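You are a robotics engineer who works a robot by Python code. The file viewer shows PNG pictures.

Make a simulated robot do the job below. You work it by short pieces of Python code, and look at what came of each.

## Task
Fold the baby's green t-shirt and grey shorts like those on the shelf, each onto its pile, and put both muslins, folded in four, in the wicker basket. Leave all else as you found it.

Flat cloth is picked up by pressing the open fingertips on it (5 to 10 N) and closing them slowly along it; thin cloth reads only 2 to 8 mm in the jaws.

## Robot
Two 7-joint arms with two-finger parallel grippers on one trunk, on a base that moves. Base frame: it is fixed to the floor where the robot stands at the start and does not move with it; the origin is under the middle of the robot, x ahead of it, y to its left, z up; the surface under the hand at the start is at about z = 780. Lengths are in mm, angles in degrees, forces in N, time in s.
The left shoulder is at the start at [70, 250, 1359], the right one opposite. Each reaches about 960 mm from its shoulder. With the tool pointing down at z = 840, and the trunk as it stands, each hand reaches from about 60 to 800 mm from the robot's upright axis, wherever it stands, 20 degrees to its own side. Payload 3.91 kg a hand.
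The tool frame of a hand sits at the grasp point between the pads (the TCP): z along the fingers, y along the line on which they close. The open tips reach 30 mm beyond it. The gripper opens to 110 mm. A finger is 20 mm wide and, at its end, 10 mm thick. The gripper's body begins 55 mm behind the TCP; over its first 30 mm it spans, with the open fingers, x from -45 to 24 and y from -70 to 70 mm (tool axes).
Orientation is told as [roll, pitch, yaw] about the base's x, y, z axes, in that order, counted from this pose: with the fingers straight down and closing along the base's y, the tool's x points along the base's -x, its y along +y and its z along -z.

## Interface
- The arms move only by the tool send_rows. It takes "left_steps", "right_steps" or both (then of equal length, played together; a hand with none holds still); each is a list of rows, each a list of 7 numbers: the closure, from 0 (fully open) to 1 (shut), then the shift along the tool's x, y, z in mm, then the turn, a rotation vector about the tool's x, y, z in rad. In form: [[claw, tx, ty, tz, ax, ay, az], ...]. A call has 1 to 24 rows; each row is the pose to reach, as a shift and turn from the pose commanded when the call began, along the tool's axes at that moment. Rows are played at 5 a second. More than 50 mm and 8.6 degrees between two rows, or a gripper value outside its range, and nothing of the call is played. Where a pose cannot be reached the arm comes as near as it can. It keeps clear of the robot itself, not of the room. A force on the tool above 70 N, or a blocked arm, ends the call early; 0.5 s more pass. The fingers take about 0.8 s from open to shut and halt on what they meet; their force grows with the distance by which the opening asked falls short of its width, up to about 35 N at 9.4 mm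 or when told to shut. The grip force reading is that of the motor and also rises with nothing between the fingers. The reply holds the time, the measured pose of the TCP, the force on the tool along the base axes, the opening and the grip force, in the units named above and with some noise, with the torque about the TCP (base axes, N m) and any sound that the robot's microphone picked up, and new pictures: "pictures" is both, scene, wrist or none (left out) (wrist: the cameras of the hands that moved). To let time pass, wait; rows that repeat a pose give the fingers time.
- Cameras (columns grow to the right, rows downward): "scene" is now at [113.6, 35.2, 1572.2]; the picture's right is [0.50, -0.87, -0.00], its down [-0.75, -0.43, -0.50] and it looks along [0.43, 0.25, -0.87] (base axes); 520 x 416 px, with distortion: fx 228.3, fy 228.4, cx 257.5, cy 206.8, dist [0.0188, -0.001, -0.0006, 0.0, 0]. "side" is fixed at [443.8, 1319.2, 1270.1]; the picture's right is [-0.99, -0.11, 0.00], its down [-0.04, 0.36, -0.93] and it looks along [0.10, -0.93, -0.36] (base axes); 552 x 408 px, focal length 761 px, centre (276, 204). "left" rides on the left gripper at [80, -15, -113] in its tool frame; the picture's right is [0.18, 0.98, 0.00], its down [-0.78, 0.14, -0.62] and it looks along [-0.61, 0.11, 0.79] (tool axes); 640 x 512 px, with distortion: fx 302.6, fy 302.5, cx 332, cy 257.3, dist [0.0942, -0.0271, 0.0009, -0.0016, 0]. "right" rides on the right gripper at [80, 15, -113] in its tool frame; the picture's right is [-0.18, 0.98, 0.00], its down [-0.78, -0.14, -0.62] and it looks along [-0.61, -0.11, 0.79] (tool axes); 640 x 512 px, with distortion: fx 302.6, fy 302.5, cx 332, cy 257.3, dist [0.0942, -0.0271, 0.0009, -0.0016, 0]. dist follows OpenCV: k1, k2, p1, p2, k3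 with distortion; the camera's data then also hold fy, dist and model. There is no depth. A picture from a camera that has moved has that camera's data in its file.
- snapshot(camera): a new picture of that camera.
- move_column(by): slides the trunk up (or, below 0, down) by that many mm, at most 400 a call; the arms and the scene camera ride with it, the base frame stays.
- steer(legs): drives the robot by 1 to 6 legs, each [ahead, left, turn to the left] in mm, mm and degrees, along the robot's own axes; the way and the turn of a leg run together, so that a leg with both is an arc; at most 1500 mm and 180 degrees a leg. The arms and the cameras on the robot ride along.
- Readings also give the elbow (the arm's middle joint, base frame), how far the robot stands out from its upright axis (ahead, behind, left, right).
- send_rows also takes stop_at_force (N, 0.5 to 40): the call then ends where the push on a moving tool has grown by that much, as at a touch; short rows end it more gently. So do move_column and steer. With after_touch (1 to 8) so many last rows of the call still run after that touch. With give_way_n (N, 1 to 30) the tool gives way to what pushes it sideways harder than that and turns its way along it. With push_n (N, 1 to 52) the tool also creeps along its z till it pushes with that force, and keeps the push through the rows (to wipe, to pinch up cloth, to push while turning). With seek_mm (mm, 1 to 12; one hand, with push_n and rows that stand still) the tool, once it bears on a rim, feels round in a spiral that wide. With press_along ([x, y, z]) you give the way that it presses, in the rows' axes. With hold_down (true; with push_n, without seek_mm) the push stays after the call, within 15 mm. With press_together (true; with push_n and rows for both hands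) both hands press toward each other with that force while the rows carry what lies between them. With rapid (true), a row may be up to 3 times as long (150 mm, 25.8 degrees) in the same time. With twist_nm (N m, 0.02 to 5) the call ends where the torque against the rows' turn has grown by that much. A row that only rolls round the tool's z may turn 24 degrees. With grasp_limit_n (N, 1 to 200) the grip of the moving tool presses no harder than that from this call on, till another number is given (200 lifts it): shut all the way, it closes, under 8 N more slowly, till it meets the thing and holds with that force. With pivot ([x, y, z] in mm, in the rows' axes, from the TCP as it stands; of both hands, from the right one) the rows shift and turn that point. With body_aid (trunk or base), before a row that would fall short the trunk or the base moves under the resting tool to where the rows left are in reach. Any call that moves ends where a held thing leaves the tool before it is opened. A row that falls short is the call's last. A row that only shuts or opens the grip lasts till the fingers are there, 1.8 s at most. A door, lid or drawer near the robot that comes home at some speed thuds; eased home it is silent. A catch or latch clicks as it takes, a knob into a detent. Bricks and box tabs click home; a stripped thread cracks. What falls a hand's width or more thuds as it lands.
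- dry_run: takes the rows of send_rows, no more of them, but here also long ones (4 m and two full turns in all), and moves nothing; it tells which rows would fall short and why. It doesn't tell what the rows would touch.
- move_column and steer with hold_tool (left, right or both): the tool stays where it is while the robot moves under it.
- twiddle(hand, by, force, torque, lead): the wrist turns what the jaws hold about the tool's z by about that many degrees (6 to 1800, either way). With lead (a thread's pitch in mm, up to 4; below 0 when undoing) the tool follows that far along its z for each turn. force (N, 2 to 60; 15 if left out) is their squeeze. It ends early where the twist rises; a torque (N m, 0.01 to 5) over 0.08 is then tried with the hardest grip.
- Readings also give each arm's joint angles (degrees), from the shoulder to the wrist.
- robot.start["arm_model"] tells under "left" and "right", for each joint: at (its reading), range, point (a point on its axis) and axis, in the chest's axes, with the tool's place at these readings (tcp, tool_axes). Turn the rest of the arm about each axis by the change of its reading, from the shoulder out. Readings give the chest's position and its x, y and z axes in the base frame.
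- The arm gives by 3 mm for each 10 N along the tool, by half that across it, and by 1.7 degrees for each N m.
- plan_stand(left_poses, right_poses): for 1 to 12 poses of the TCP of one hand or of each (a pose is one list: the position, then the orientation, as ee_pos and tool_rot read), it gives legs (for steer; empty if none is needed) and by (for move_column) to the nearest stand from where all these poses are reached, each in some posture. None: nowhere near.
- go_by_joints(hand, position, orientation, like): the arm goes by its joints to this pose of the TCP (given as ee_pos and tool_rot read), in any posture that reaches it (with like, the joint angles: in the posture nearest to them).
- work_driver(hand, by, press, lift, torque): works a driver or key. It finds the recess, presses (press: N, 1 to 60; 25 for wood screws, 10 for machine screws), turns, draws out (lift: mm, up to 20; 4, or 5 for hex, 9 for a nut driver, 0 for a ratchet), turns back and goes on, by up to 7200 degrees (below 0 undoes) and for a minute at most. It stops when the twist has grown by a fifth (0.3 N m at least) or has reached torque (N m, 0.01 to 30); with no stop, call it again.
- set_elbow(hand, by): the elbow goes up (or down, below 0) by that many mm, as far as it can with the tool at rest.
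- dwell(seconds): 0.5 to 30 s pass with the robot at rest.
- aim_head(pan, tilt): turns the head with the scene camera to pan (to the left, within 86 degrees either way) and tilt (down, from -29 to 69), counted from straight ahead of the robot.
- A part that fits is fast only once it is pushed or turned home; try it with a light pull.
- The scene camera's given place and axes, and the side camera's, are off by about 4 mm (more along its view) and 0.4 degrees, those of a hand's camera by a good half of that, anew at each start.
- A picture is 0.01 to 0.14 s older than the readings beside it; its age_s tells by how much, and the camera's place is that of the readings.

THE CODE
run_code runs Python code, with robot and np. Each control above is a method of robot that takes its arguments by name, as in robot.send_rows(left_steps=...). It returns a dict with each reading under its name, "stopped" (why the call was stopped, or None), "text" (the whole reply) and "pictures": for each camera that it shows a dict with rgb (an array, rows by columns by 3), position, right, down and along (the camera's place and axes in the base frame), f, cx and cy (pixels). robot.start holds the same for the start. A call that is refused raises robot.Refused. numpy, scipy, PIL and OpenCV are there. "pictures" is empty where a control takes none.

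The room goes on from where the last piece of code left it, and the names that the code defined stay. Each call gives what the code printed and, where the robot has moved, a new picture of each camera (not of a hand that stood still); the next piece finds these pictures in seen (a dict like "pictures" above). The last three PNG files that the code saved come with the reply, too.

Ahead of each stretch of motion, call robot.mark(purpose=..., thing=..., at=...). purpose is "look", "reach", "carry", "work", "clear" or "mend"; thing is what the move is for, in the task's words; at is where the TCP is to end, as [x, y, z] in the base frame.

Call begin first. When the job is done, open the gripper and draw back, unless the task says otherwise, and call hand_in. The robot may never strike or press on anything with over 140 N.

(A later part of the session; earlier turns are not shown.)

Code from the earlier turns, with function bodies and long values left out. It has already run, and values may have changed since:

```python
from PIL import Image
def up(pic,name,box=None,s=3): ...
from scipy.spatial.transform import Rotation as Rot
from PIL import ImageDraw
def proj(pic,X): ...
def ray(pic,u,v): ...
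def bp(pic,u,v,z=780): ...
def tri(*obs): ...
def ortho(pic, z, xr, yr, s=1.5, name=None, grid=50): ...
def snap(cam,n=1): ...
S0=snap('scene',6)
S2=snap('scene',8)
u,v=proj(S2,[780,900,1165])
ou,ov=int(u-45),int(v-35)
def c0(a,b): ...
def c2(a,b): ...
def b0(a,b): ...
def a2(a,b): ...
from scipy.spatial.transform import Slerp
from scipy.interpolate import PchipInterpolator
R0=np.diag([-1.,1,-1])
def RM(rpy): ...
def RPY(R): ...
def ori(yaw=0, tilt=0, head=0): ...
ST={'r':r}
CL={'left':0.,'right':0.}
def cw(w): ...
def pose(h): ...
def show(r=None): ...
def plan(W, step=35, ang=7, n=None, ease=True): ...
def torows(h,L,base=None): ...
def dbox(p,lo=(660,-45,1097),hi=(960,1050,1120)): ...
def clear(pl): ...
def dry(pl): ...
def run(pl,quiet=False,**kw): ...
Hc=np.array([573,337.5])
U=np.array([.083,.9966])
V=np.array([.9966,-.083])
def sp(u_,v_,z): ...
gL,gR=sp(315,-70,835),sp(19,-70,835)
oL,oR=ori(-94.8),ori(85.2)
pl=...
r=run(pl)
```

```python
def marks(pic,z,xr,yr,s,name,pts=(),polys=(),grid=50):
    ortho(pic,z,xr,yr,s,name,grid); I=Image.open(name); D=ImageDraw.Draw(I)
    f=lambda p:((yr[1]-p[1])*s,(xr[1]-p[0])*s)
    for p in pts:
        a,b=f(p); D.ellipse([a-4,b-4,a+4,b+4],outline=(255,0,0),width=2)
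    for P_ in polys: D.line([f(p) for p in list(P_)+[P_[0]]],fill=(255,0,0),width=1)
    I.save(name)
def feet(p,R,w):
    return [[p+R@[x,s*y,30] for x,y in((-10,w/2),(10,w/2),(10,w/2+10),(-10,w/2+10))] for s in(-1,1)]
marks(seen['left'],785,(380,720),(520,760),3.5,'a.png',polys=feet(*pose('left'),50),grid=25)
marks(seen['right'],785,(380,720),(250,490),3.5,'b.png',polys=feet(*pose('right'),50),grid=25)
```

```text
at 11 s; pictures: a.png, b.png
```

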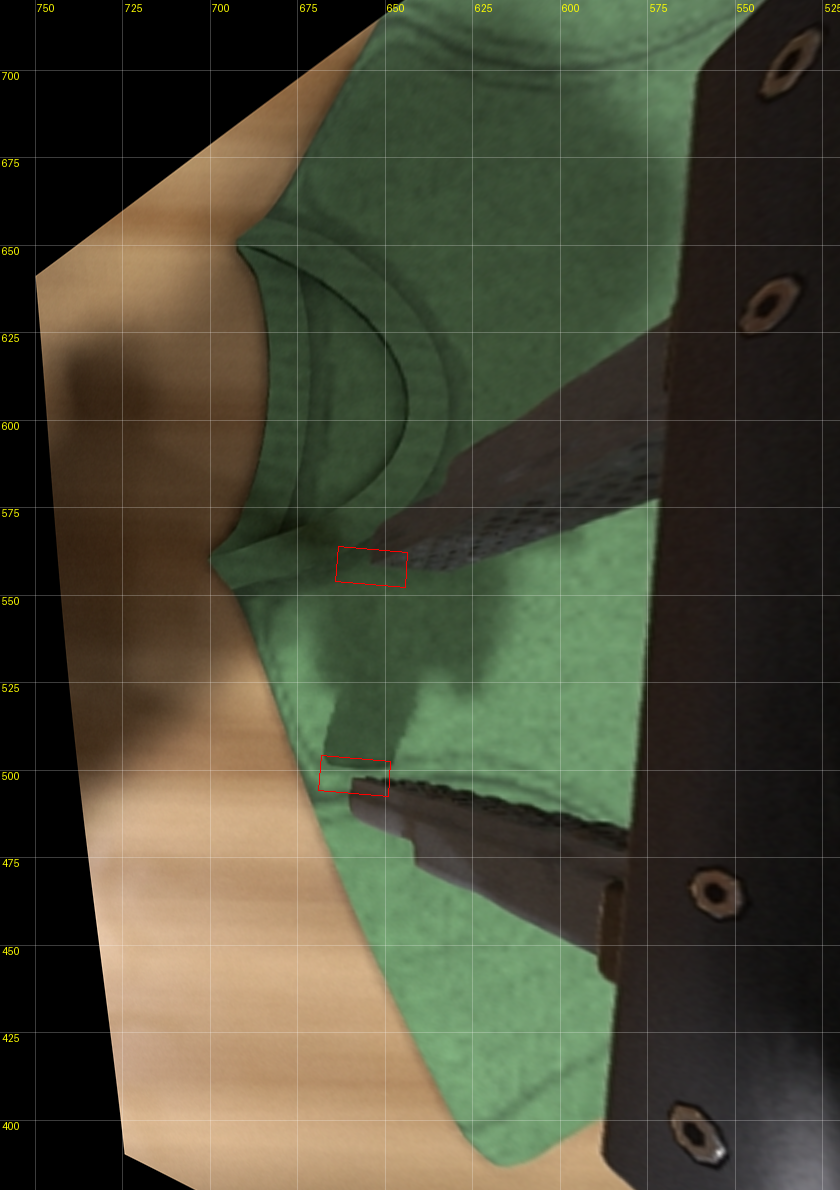

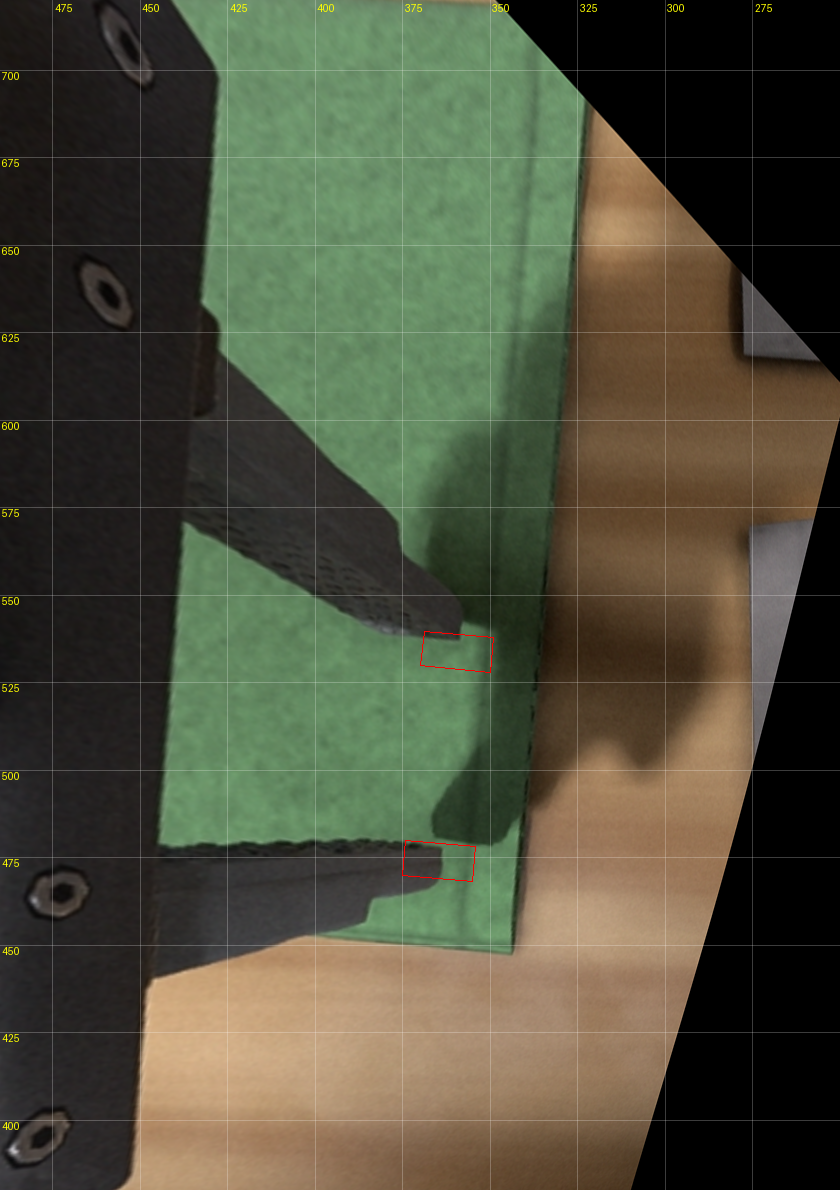

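```python
def pinch(hands,push=7,wait=3,n=8,w_end=0):
    pl={}
    for h in hands:
        p,R=pose(h); c0=CL[h]
        pl[h]=[(p,R,c0)]*wait+[(p,R,c) for c in np.linspace(c0,cw(w_end),n+1)[1:]]+[(p,R,cw(w_end))]
    return run(pl,push_n=push)
robot.mark(purpose="reach",thing="green t-shirt",at=[535,662,812])
r=run(plan({'left':[((535,662,818),oL,None)],'right':[((511,357,818),oR,None)]},n=2))
r=pinch(['left','right'],push=7,wait=5)
```

```text
t 11.7 stopped: None chest z 1359.6
  left [535.1, 662.6, 817.7] [0.1, -0.3, -95.1] F [0.0, -0.1, 0.1] w 51.4 g 0.2 elb [252.0, 897.0, 1077.9] J [31.0, 36.0, -56.0, 89.0, 45.0, -81.0, -53.0]
  right [511.4, 356.4, 817.8] [0.2, -0.1, 85.3] F [0.3, 0.4, 0.1] w 49.8 g 0.1 elb [354.9, 35.1, 1117.2] J [49.0, 24.0, -87.0, 86.0, 53.0, -75.0, -18.0]
  > left joints allow a turn about the tool's z of: [130.0, -270.0]
  > right joints allow a turn about the tool's z of: [240.0, -160.0]
t 15.0 stopped: None chest z 1359.9
  left [535.8, 662.0, 812.7] [0.3, -0.4, -95.2] F [-0.1, -0.4, 7.1] w 3.6 g 32.3 elb [252.0, 894.0, 1077.2] J [31.0, 35.0, -56.0, 88.0, 45.0, -80.0, -53.0]
  right [511.6, 356.9, 812.8] [-0.2, -0.2, 85.2] F [-1.1, 0.4, 7.5] w 4.0 g 34.6 elb [354.0, 38.1, 1113.9] J [49.0, 23.0, -87.0, 86.0, 52.0, -74.0, -18.0]
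  > left joints allow a turn about the tool's z of: [130.0, -270.0]
  > right joints allow a turn about the tool's z of: [240.0, -160.0]
at 15 s; pictures: scene, right, left, side
```

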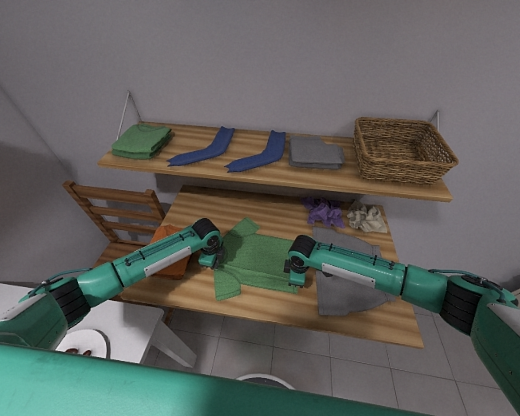

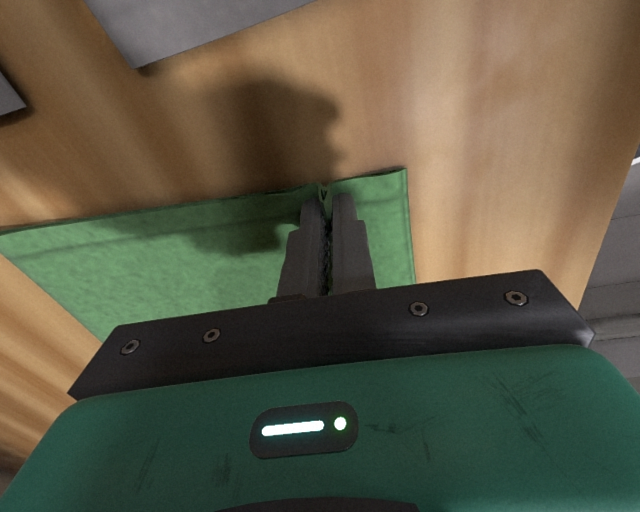

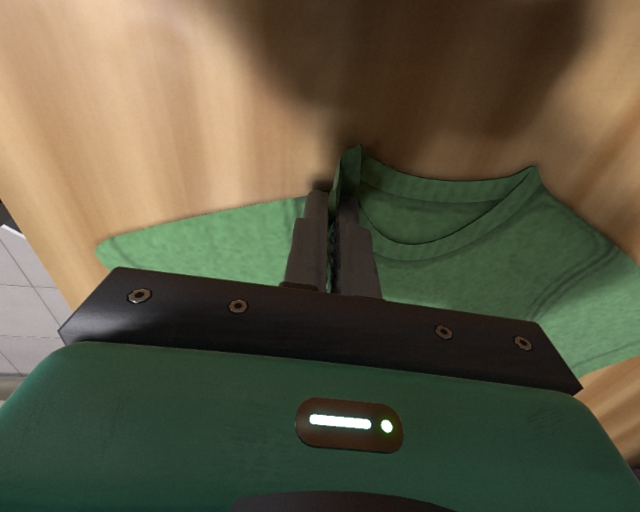

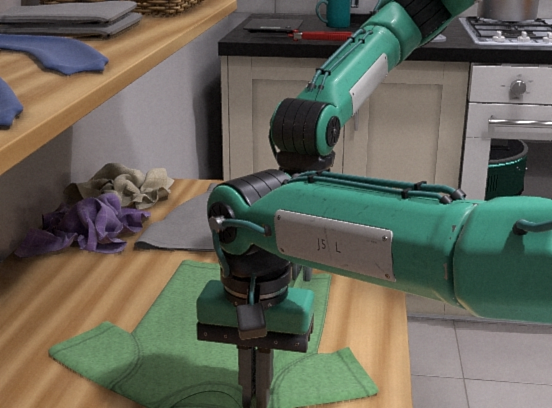

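```python
oL0,oR0=ori(-90),ori(90)
pl=plan({'left':[((520,662,920),None,1),((440,661,1050),ori(-91),1),((385,660,1095),oL0,1)],
         'right':[((502,356,920),None,1),((435,355,1050),ori(89),1),((385,354,1095),oR0,1)]},step=30)
dry(pl)
robot.mark(purpose="work",thing="green t-shirt",at=[385,660,1095])
r=run(pl)
```

```text
left rows 13 wrist-shelf 135 cam-shelf 161 body-shelf 84 | min z cam 939 body 882 tips 797
right rows 13 wrist-shelf 155 cam-shelf 189 body-shelf 98 | min z cam 940 body 882 tips 797
every row is in reach
t 18.1 stopped: None chest z 1359.2
  left [386.4, 658.8, 1092.8] [-0.4, 0.0, -89.9] F [-0.2, -0.8, 0.0] w 3.6 g 32.3 elb [257.1, 997.8, 1208.9] J [49.0, 56.0, -58.0, 137.0, 72.0, -103.0, -17.0]
  right [385.7, 353.1, 1092.6] [0.3, 0.0, 89.9] F [0.4, 0.6, 0.4] w 4.0 g 35.0 elb [395.1, -13.1, 1224.0] J [67.0, 31.0, -80.0, 129.0, 73.0, -100.0, 5.0]
  > left joints allow a turn about the tool's z of: [150.0, -190.0]
  > right joints allow a turn about the tool's z of: [170.0, -180.0]
at 18 s; pictures: scene, right, left, side
```

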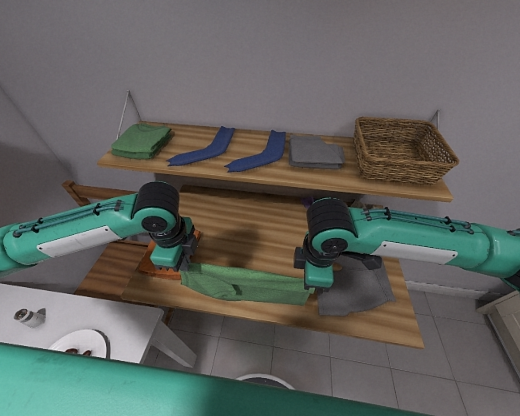

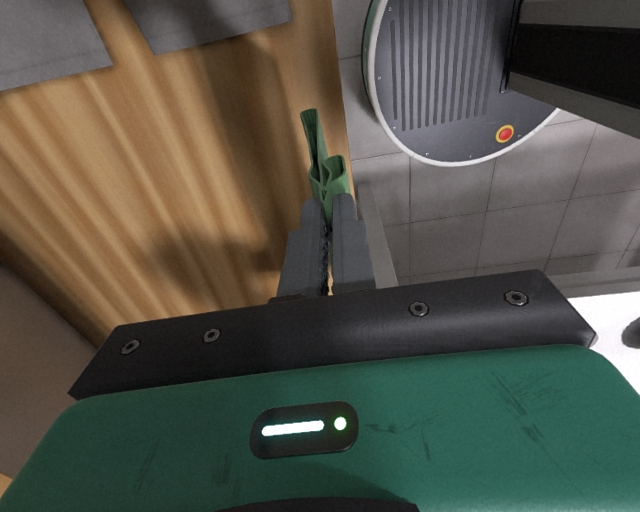

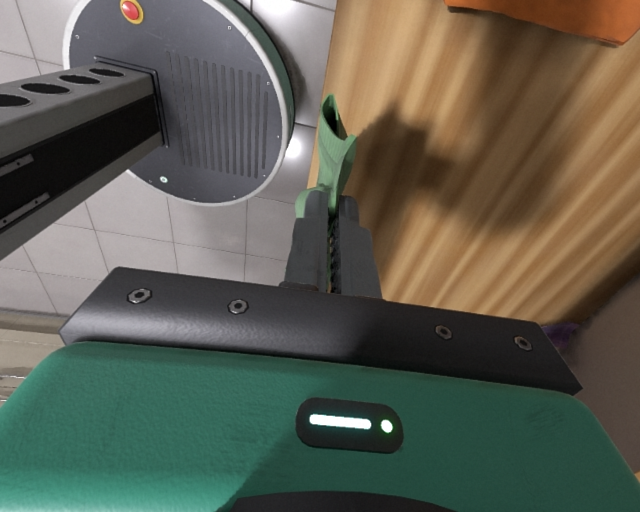

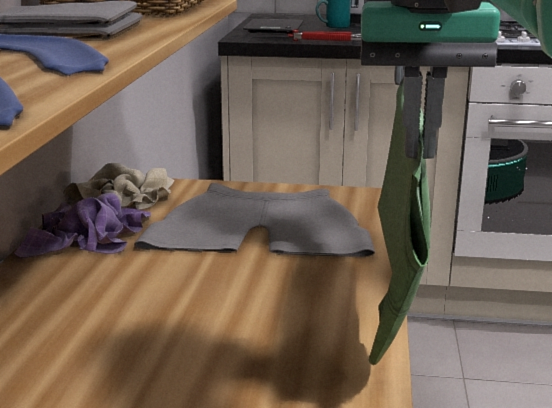

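```python
up(snap('right',3),'a.png',(260,80,400,260),6)
up(snap('side',3),'b.png',(330,40,480,400),3.2)
up(snap('scene',4),'c.png',(160,240,340,330),8)
print(tri((seen['side'],373,362),(seen['left'],331,96)))
```

```text
(array([399.6, 673.6, 856.5]), [18.8, 18.8])
at 20 s; pictures: a.png, b.png, c.png
```

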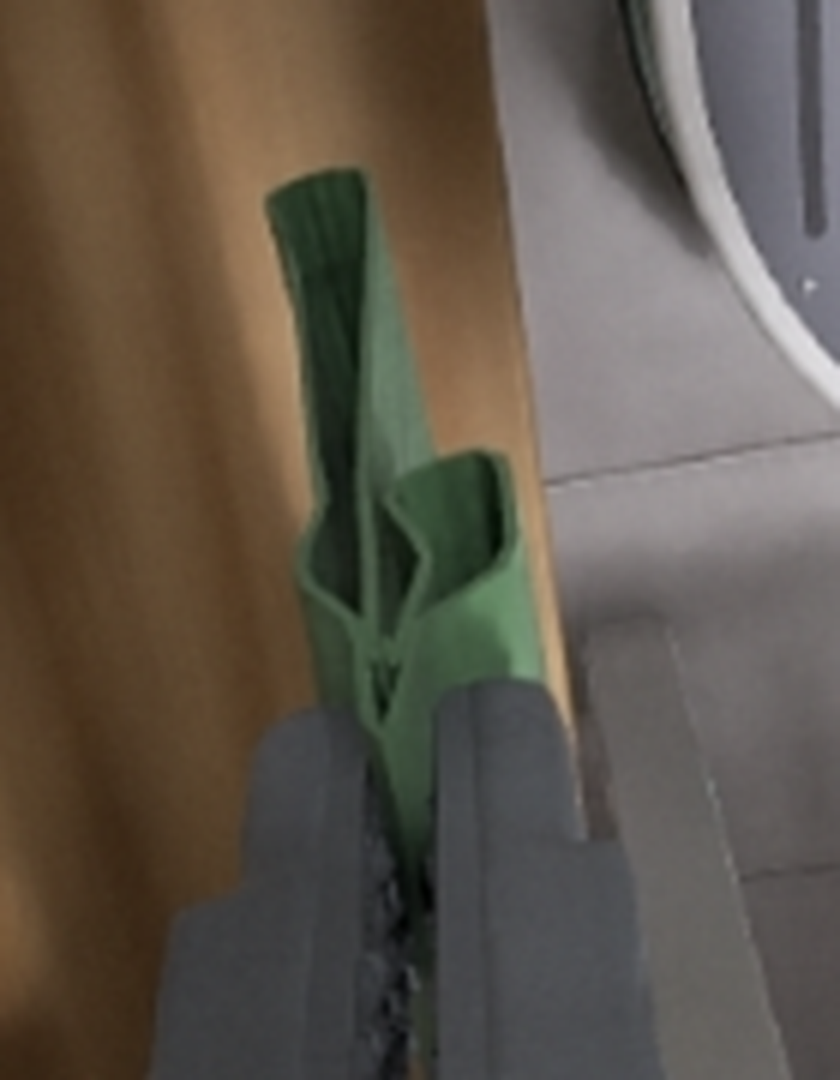

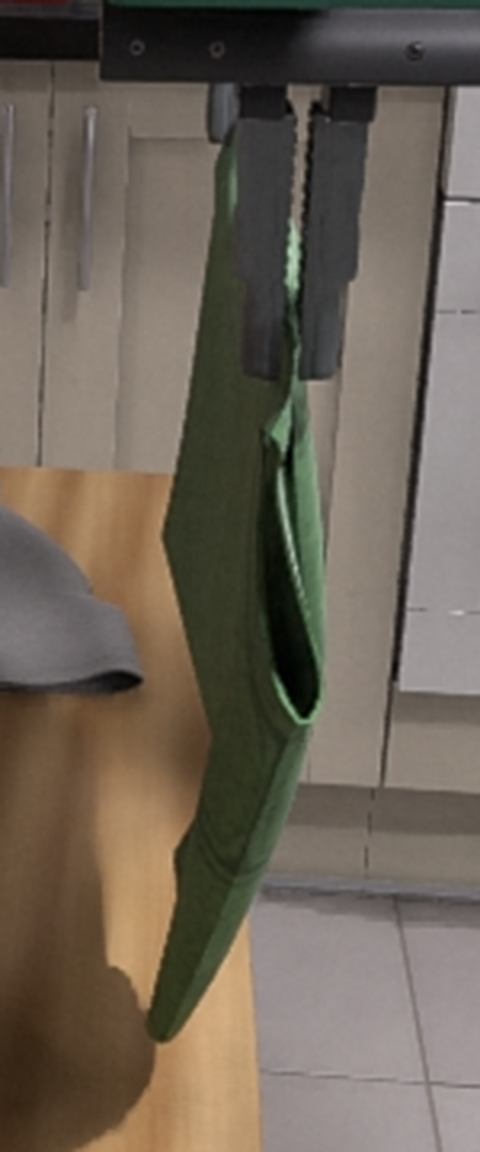

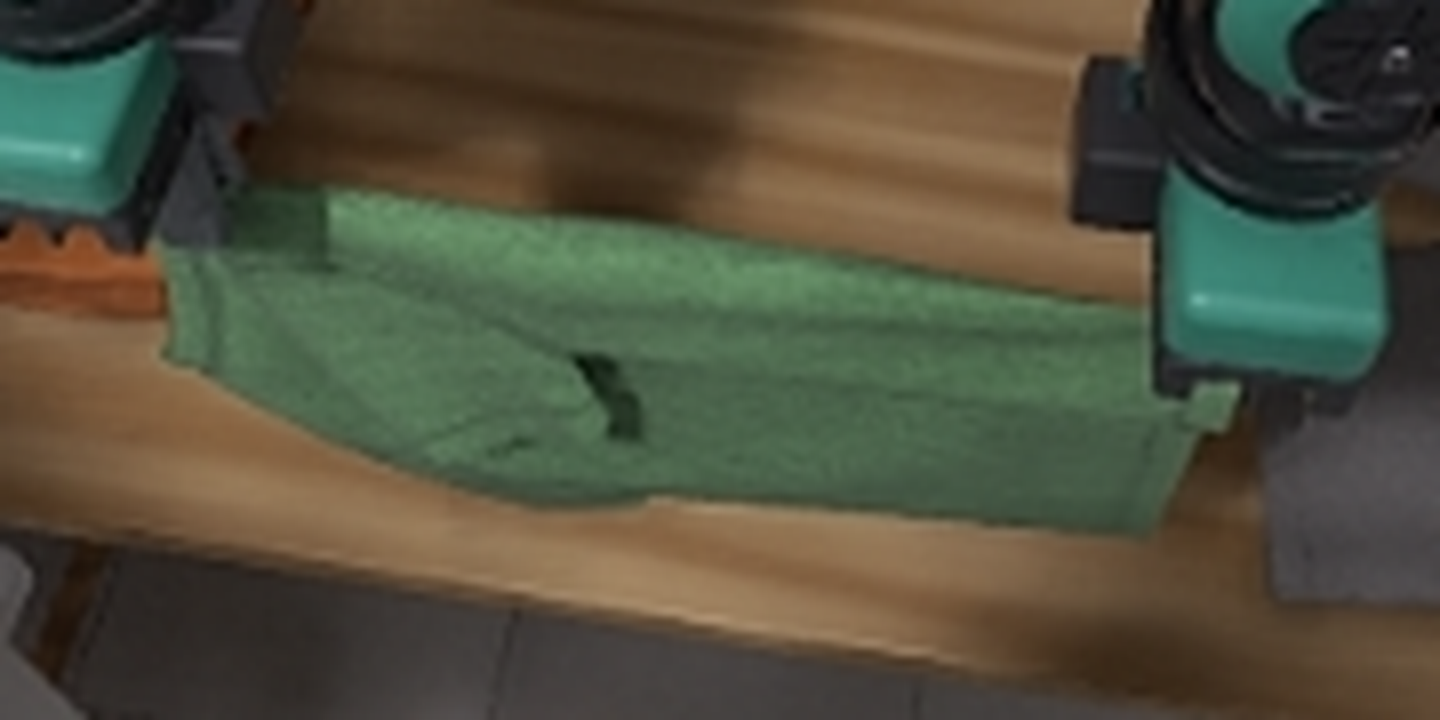

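```python
def bpy(pic,u,v,y):
    d=ray(pic,u,v); return (pic['position']+d*(y-pic['position'][1])/d[1]).round()
def bpx(pic,u,v,x):
    d=ray(pic,u,v); return (pic['position']+d*(x-pic['position'][0])/d[0]).round()
print(bpy(seen['side'],379,364,585), bpy(seen['side'],421,158,668))
def both(x,z,t=0,yl=660,yr=354,c=1): return ((x,yl,z),ori(-90,t),c),((x,yr,z),ori(90,t),c)
def two(L,**k): return plan({'left':[a for a,b in L],'right':[b for a,b in L]},**k)
pl=two([both(388,1072),both(445,1045,6),both(490,1000,13)],step=20)
dry(pl)
```

```text
[408. 585. 799.] [ 386.  668. 1066.]
left rows 9 wrist-shelf 222 cam-shelf 210 body-shelf 117 | min z cam 1107 body 1038 tips 969
right rows 9 wrist-shelf 222 cam-shelf 210 body-shelf 117 | min z cam 1107 body 1038 tips 969
every row is in reach
at 20 s; pictures: scene, side
```

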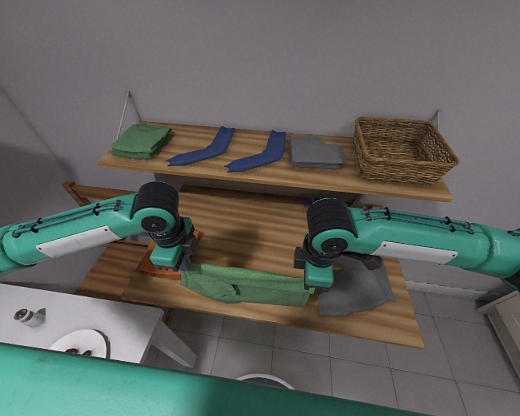

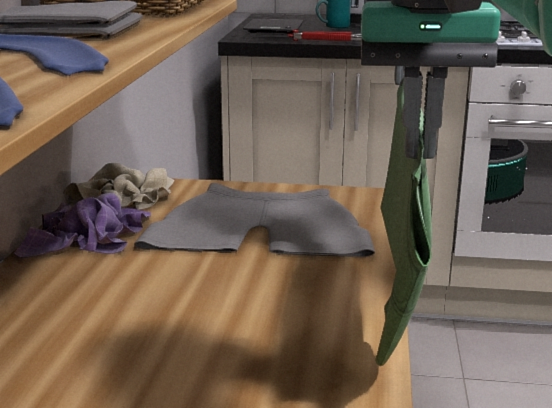

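```python
pl=two([both(385,1073),both(450,1059,5),both(500,1005,13)],step=20)
robot.mark(purpose="work",thing="green t-shirt",at=[690,660,825])
r=run(pl)
```

```text
t 22.3 stopped: None chest z 1359.1
  left [499.9, 660.7, 1004.6] [13.0, 0.5, -90.0] F [0.0, -0.4, -0.2] w 3.6 g 32.1 elb [263.0, 976.1, 1176.2] J [44.0, 51.0, -64.0, 120.0, 49.0, -88.0, -28.0]
  right [500.9, 355.1, 1005.0] [-13.0, -0.2, 90.3] F [0.0, 0.9, -0.3] w 4.0 g 34.9 elb [385.9, -11.0, 1202.1] J [63.0, 31.0, -86.0, 114.0, 52.0, -88.0, -8.0]
  > left joints allow a turn about the tool's z of: [150.0, -240.0]
  > right joints allow a turn about the tool's z of: [220.0, -190.0]
at 23 s; pictures: scene, right, left, side
```

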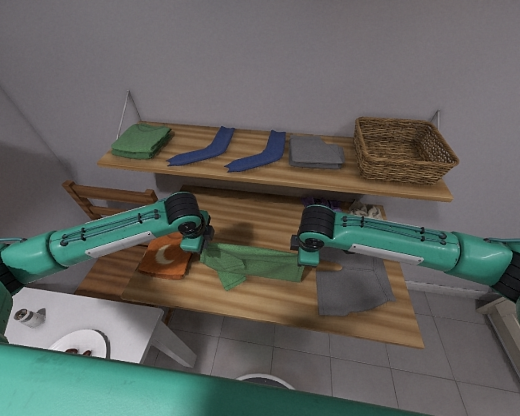

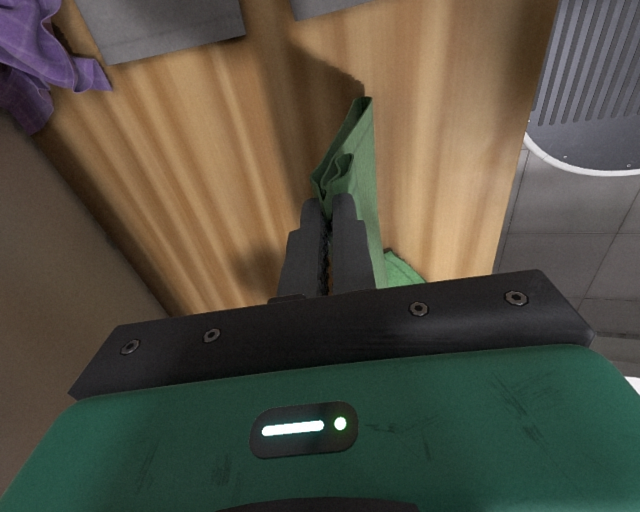

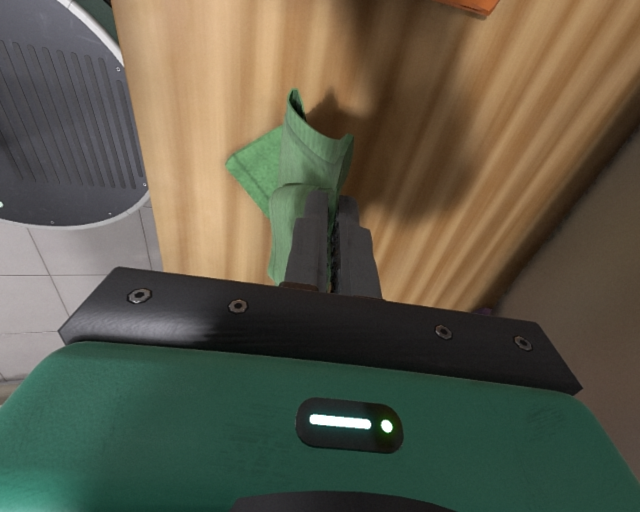

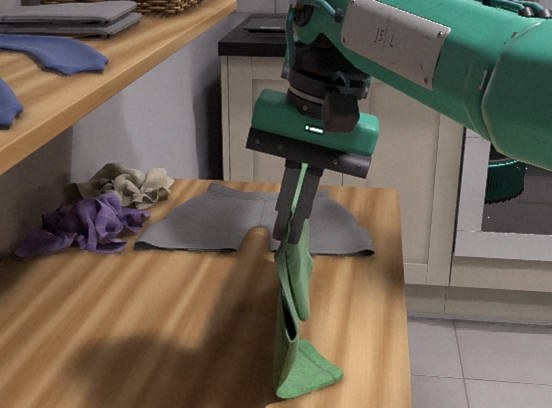

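```python
pl=two([both(600,905,18),both(668,845,8),both(700,822,0)],step=22)
dry(pl)
r=run(pl)
ortho(snap('scene',3),788,(340,800),(250,780),2,'a.png')
```

```text
left rows 14 wrist-shelf 65 cam-shelf 134 body-shelf 61 | min z cam 935 body 877 tips 792
right rows 14 wrist-shelf 65 cam-shelf 134 body-shelf 61 | min z cam 935 body 877 tips 792
every row is in reach
t 26.7 stopped: None chest z 1359.6
  left [699.6, 659.6, 822.0] [0.4, -0.4, -90.2] F [-0.2, -0.3, 0.1] w 3.6 g 31.8 elb [372.0, 803.9, 1128.8] J [51.0, 21.0, -66.0, 51.0, 57.0, -73.0, -63.0]
  right [699.2, 352.9, 822.0] [-0.3, 0.3, 90.0] F [0.3, 0.4, 0.0] w 4.0 g 35.5 elb [413.8, 155.9, 1155.8] J [59.0, 6.0, -84.0, 42.0, 66.0, -69.0, -52.0]
  > left joints allow a turn about the tool's z of: [110.0, -270.0]
  > right joints allow a turn about the tool's z of: [230.0, -120.0]
at 27 s; pictures: scene, right, left, side, a.png
```

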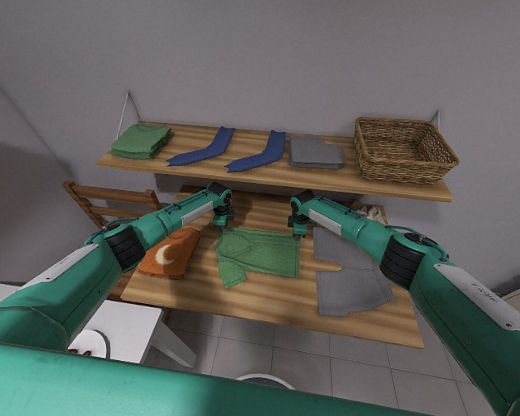

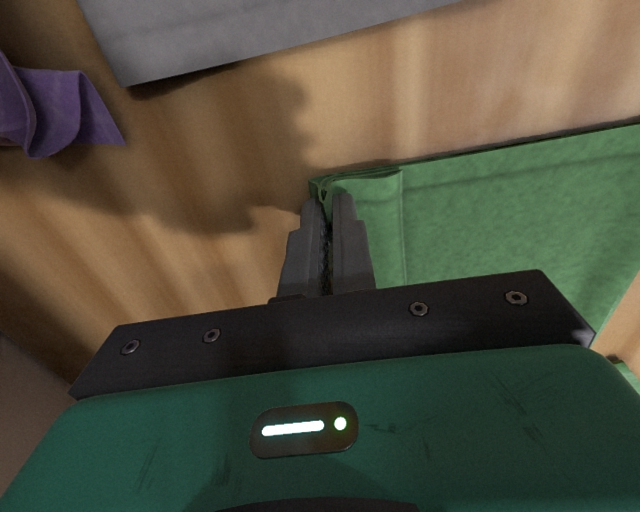

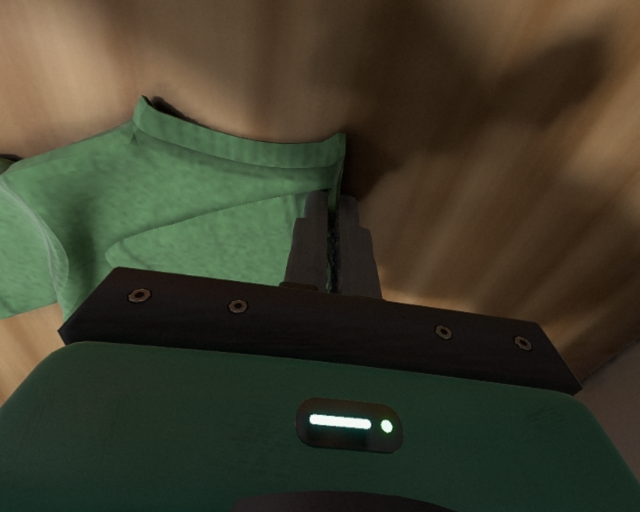

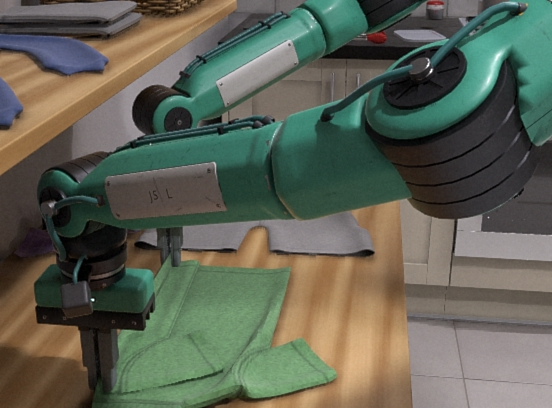

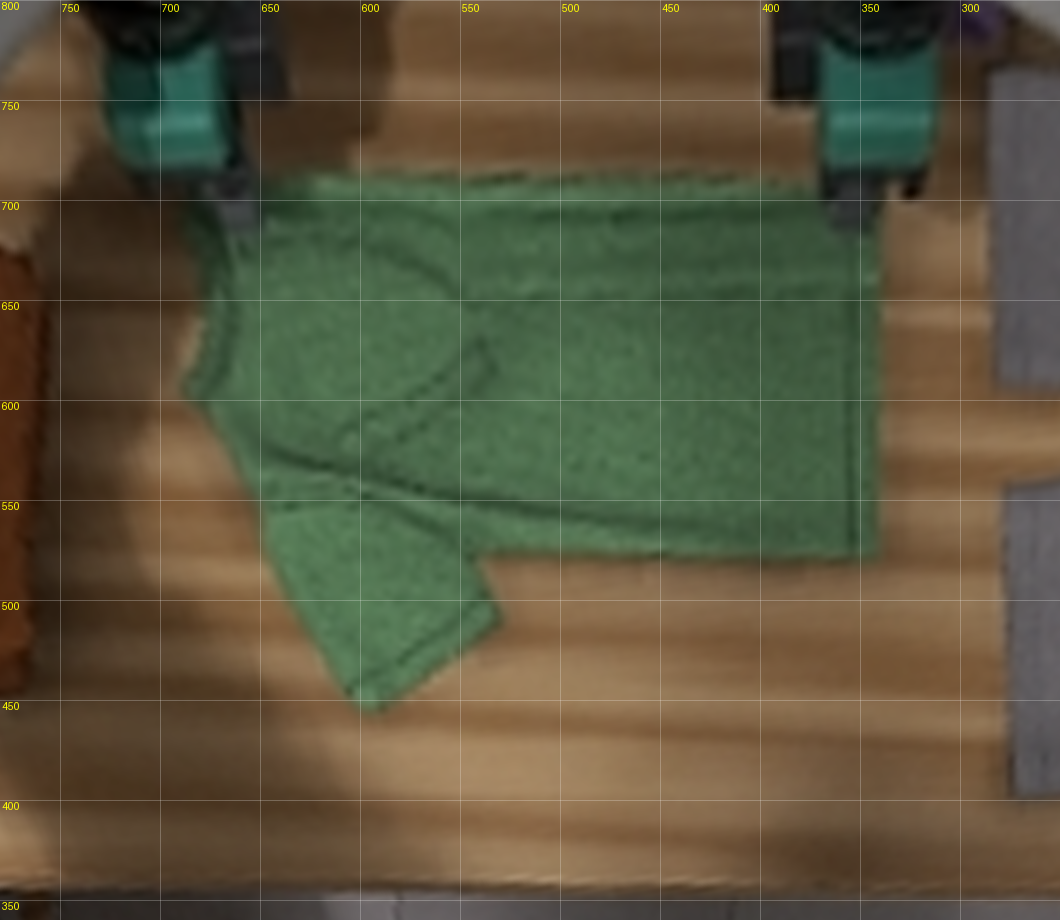

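```python
c36=cw(36)
robot.mark(purpose="clear",thing="green t-shirt",at=[690,660,858])
pl=two([both(700,822,0,c=c36)],n=2)
run(pl,quiet=True)
pl=plan({'left':[((700,660,836),ori(-90,16),c36),((672,655,860),ori(-90,24),c36),((540,612,875),ori(-90,8),c36),((461,592,842),ori(-90),c36)],
         'right':[((700,354,836),ori(90,16),c36),((672,354,860),ori(90,24),c36),((580,357,875),ori(90,8),c36),((535,358,842),ori(90),c36)]},step=35)
dry(pl)
robot.mark(purpose="reach",thing="green t-shirt",at=[461,592,842])
r=run(pl)
marks(snap('left'),786,(380,780),(480,740),3,'a.png',polys=feet(*pose('left'),36),grid=25)
marks(snap('right'),786,(380,780),(250,490),3,'b.png',polys=feet(*pose('right'),36),grid=25)
ortho(snap('scene',3),788,(340,800),(250,780),2,'c.png')
```

```text
left rows 11 wrist-shelf 79 cam-shelf 148 body-shelf 93 | min z cam 935 body 870 tips 791
right rows 11 wrist-shelf 79 cam-shelf 145 body-shelf 91 | min z cam 935 body 870 tips 791
every row is in reach
t 31.4 stopped: None chest z 1359.3
  left [460.8, 592.5, 842.9] [0.0, 0.3, -90.2] F [-0.3, -0.2, 0.1] w 35.7 g 0.0 elb [269.8, 904.9, 1097.0] J [36.0, 37.0, -72.0, 103.0, 46.0, -83.0, -29.0]
  right [534.7, 358.1, 842.0] [0.1, -0.1, 89.8] F [0.4, -0.3, 0.0] w 35.9 g 0.0 elb [380.1, 38.0, 1147.0] J [56.0, 23.0, -91.0, 86.0, 59.0, -74.0, -22.0]
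  > left joints allow a turn about the tool's z of: [160.0, -260.0]
  > right joints allow a turn about the tool's z of: [240.0, -160.0]
at 31 s; pictures: scene, right, left, side, a.png, b.png, c.png
```

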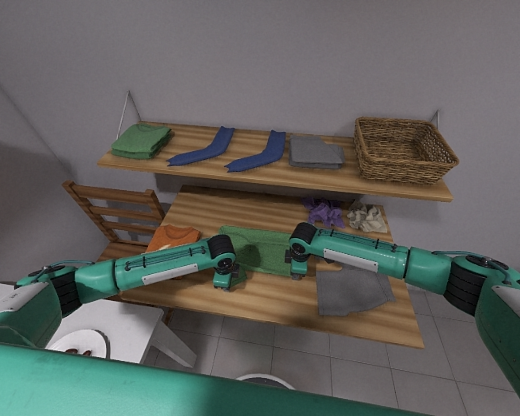

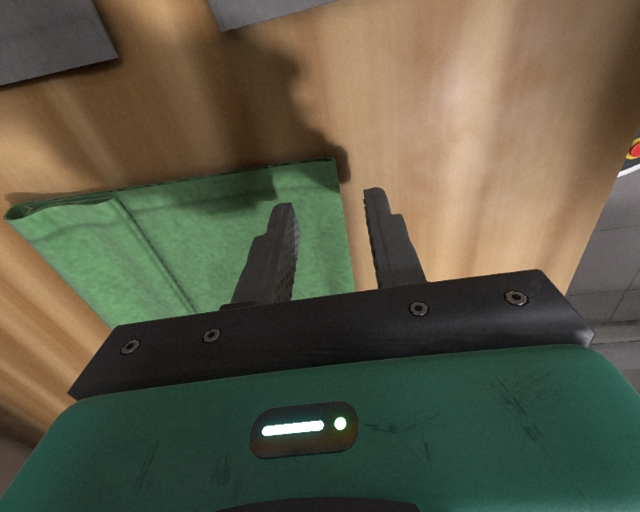

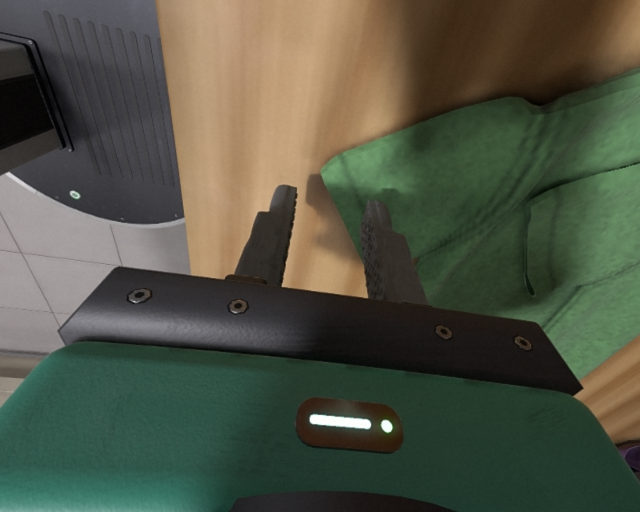

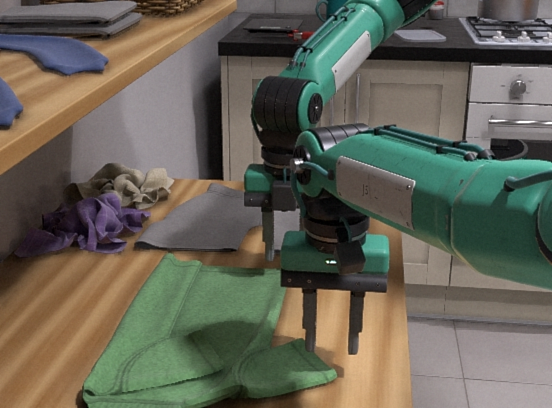

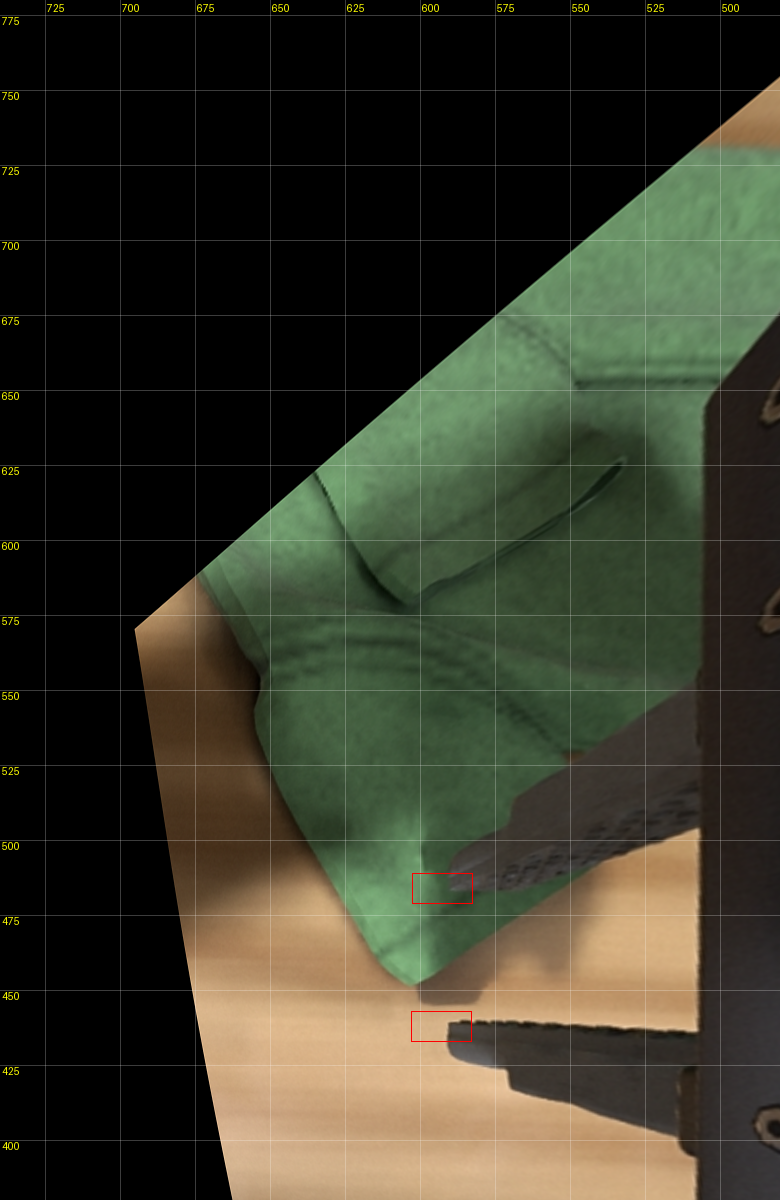

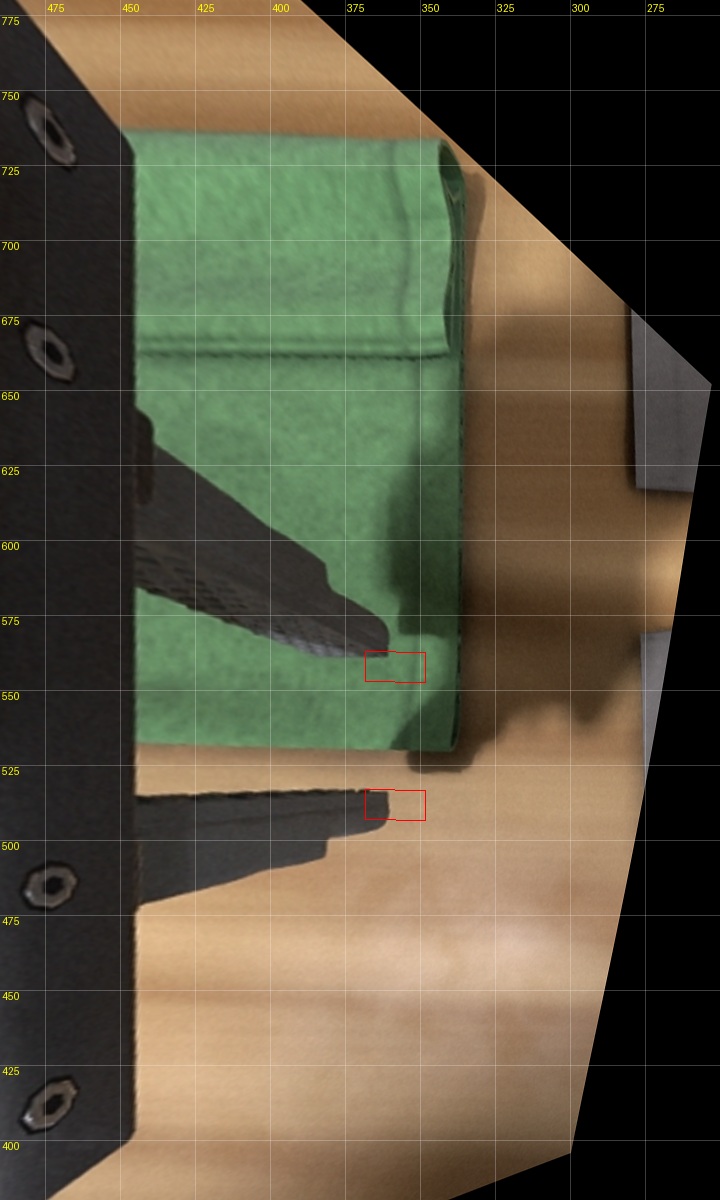

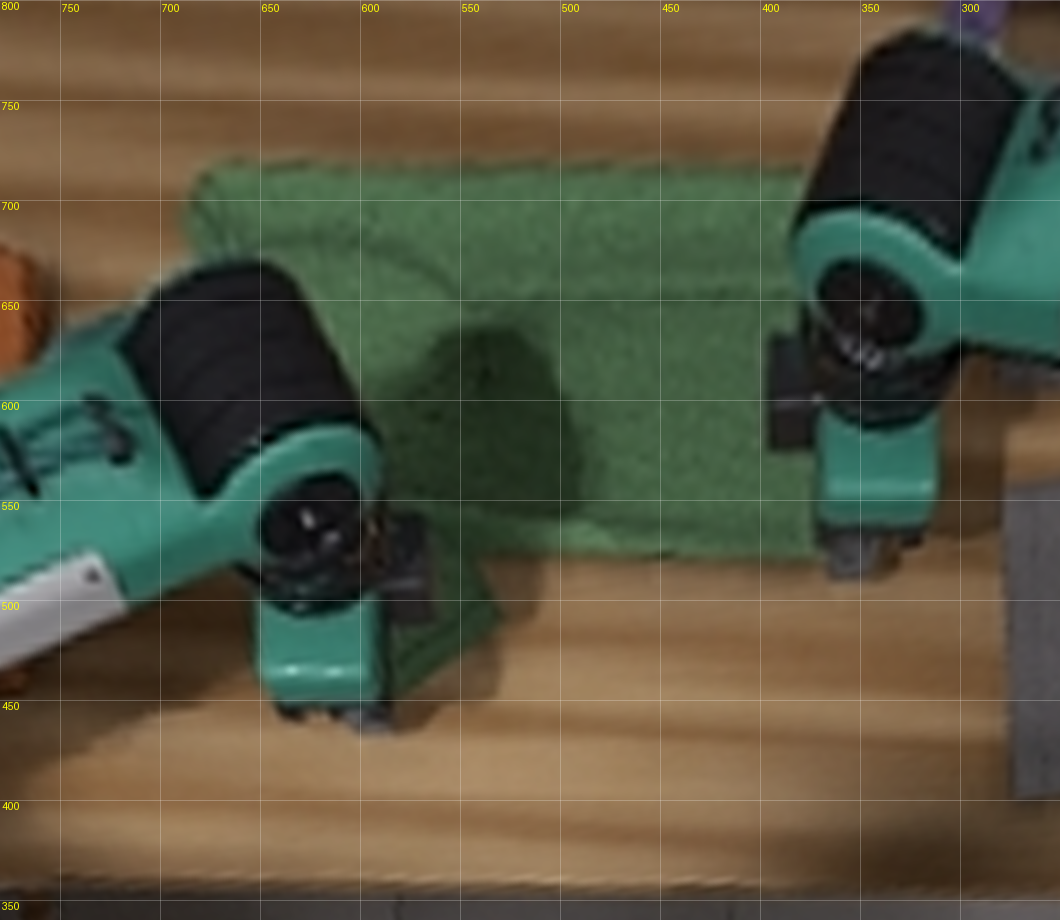

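```python
robot.mark(purpose="reach",thing="green t-shirt",at=[468,598,812])
run(plan({'left':[((469,598,817),ori(-90),None)],'right':[((543,354,817),ori(90),None)]},n=3),quiet=True)
r=pinch(['left','right'],push=7,wait=4,n=6)
marks(snap('left'),788,(380,780),(480,740),3,'a.png',grid=25)
marks(snap('right'),788,(380,780),(250,490),3,'b.png',grid=25)
ortho(snap('scene',3),788,(340,800),(250,780),2,'c.png')
```

```text
t 45.2 stopped: None chest z 1359.1
  left [469.5, 597.3, 812.5] [0.3, -0.2, -90.1] F [1.0, 0.4, 7.0] w 2.7 g 17.4 elb [267.2, 898.1, 1089.2] J [35.0, 36.0, -72.0, 98.0, 45.0, -78.0, -31.0]
  right [543.5, 355.3, 812.4] [-0.5, 0.1, 90.0] F [1.3, 0.7, 6.5] w 2.9 g 35.5 elb [376.0, 48.9, 1134.9] J [54.0, 21.0, -91.0, 80.0, 57.0, -71.0, -25.0]
  > left joints allow a turn about the tool's z of: [170.0, -260.0]
  > right joints allow a turn about the tool's z of: [240.0, -150.0]
at 45 s; pictures: scene, right, left, side, a.png, b.png, c.png
```

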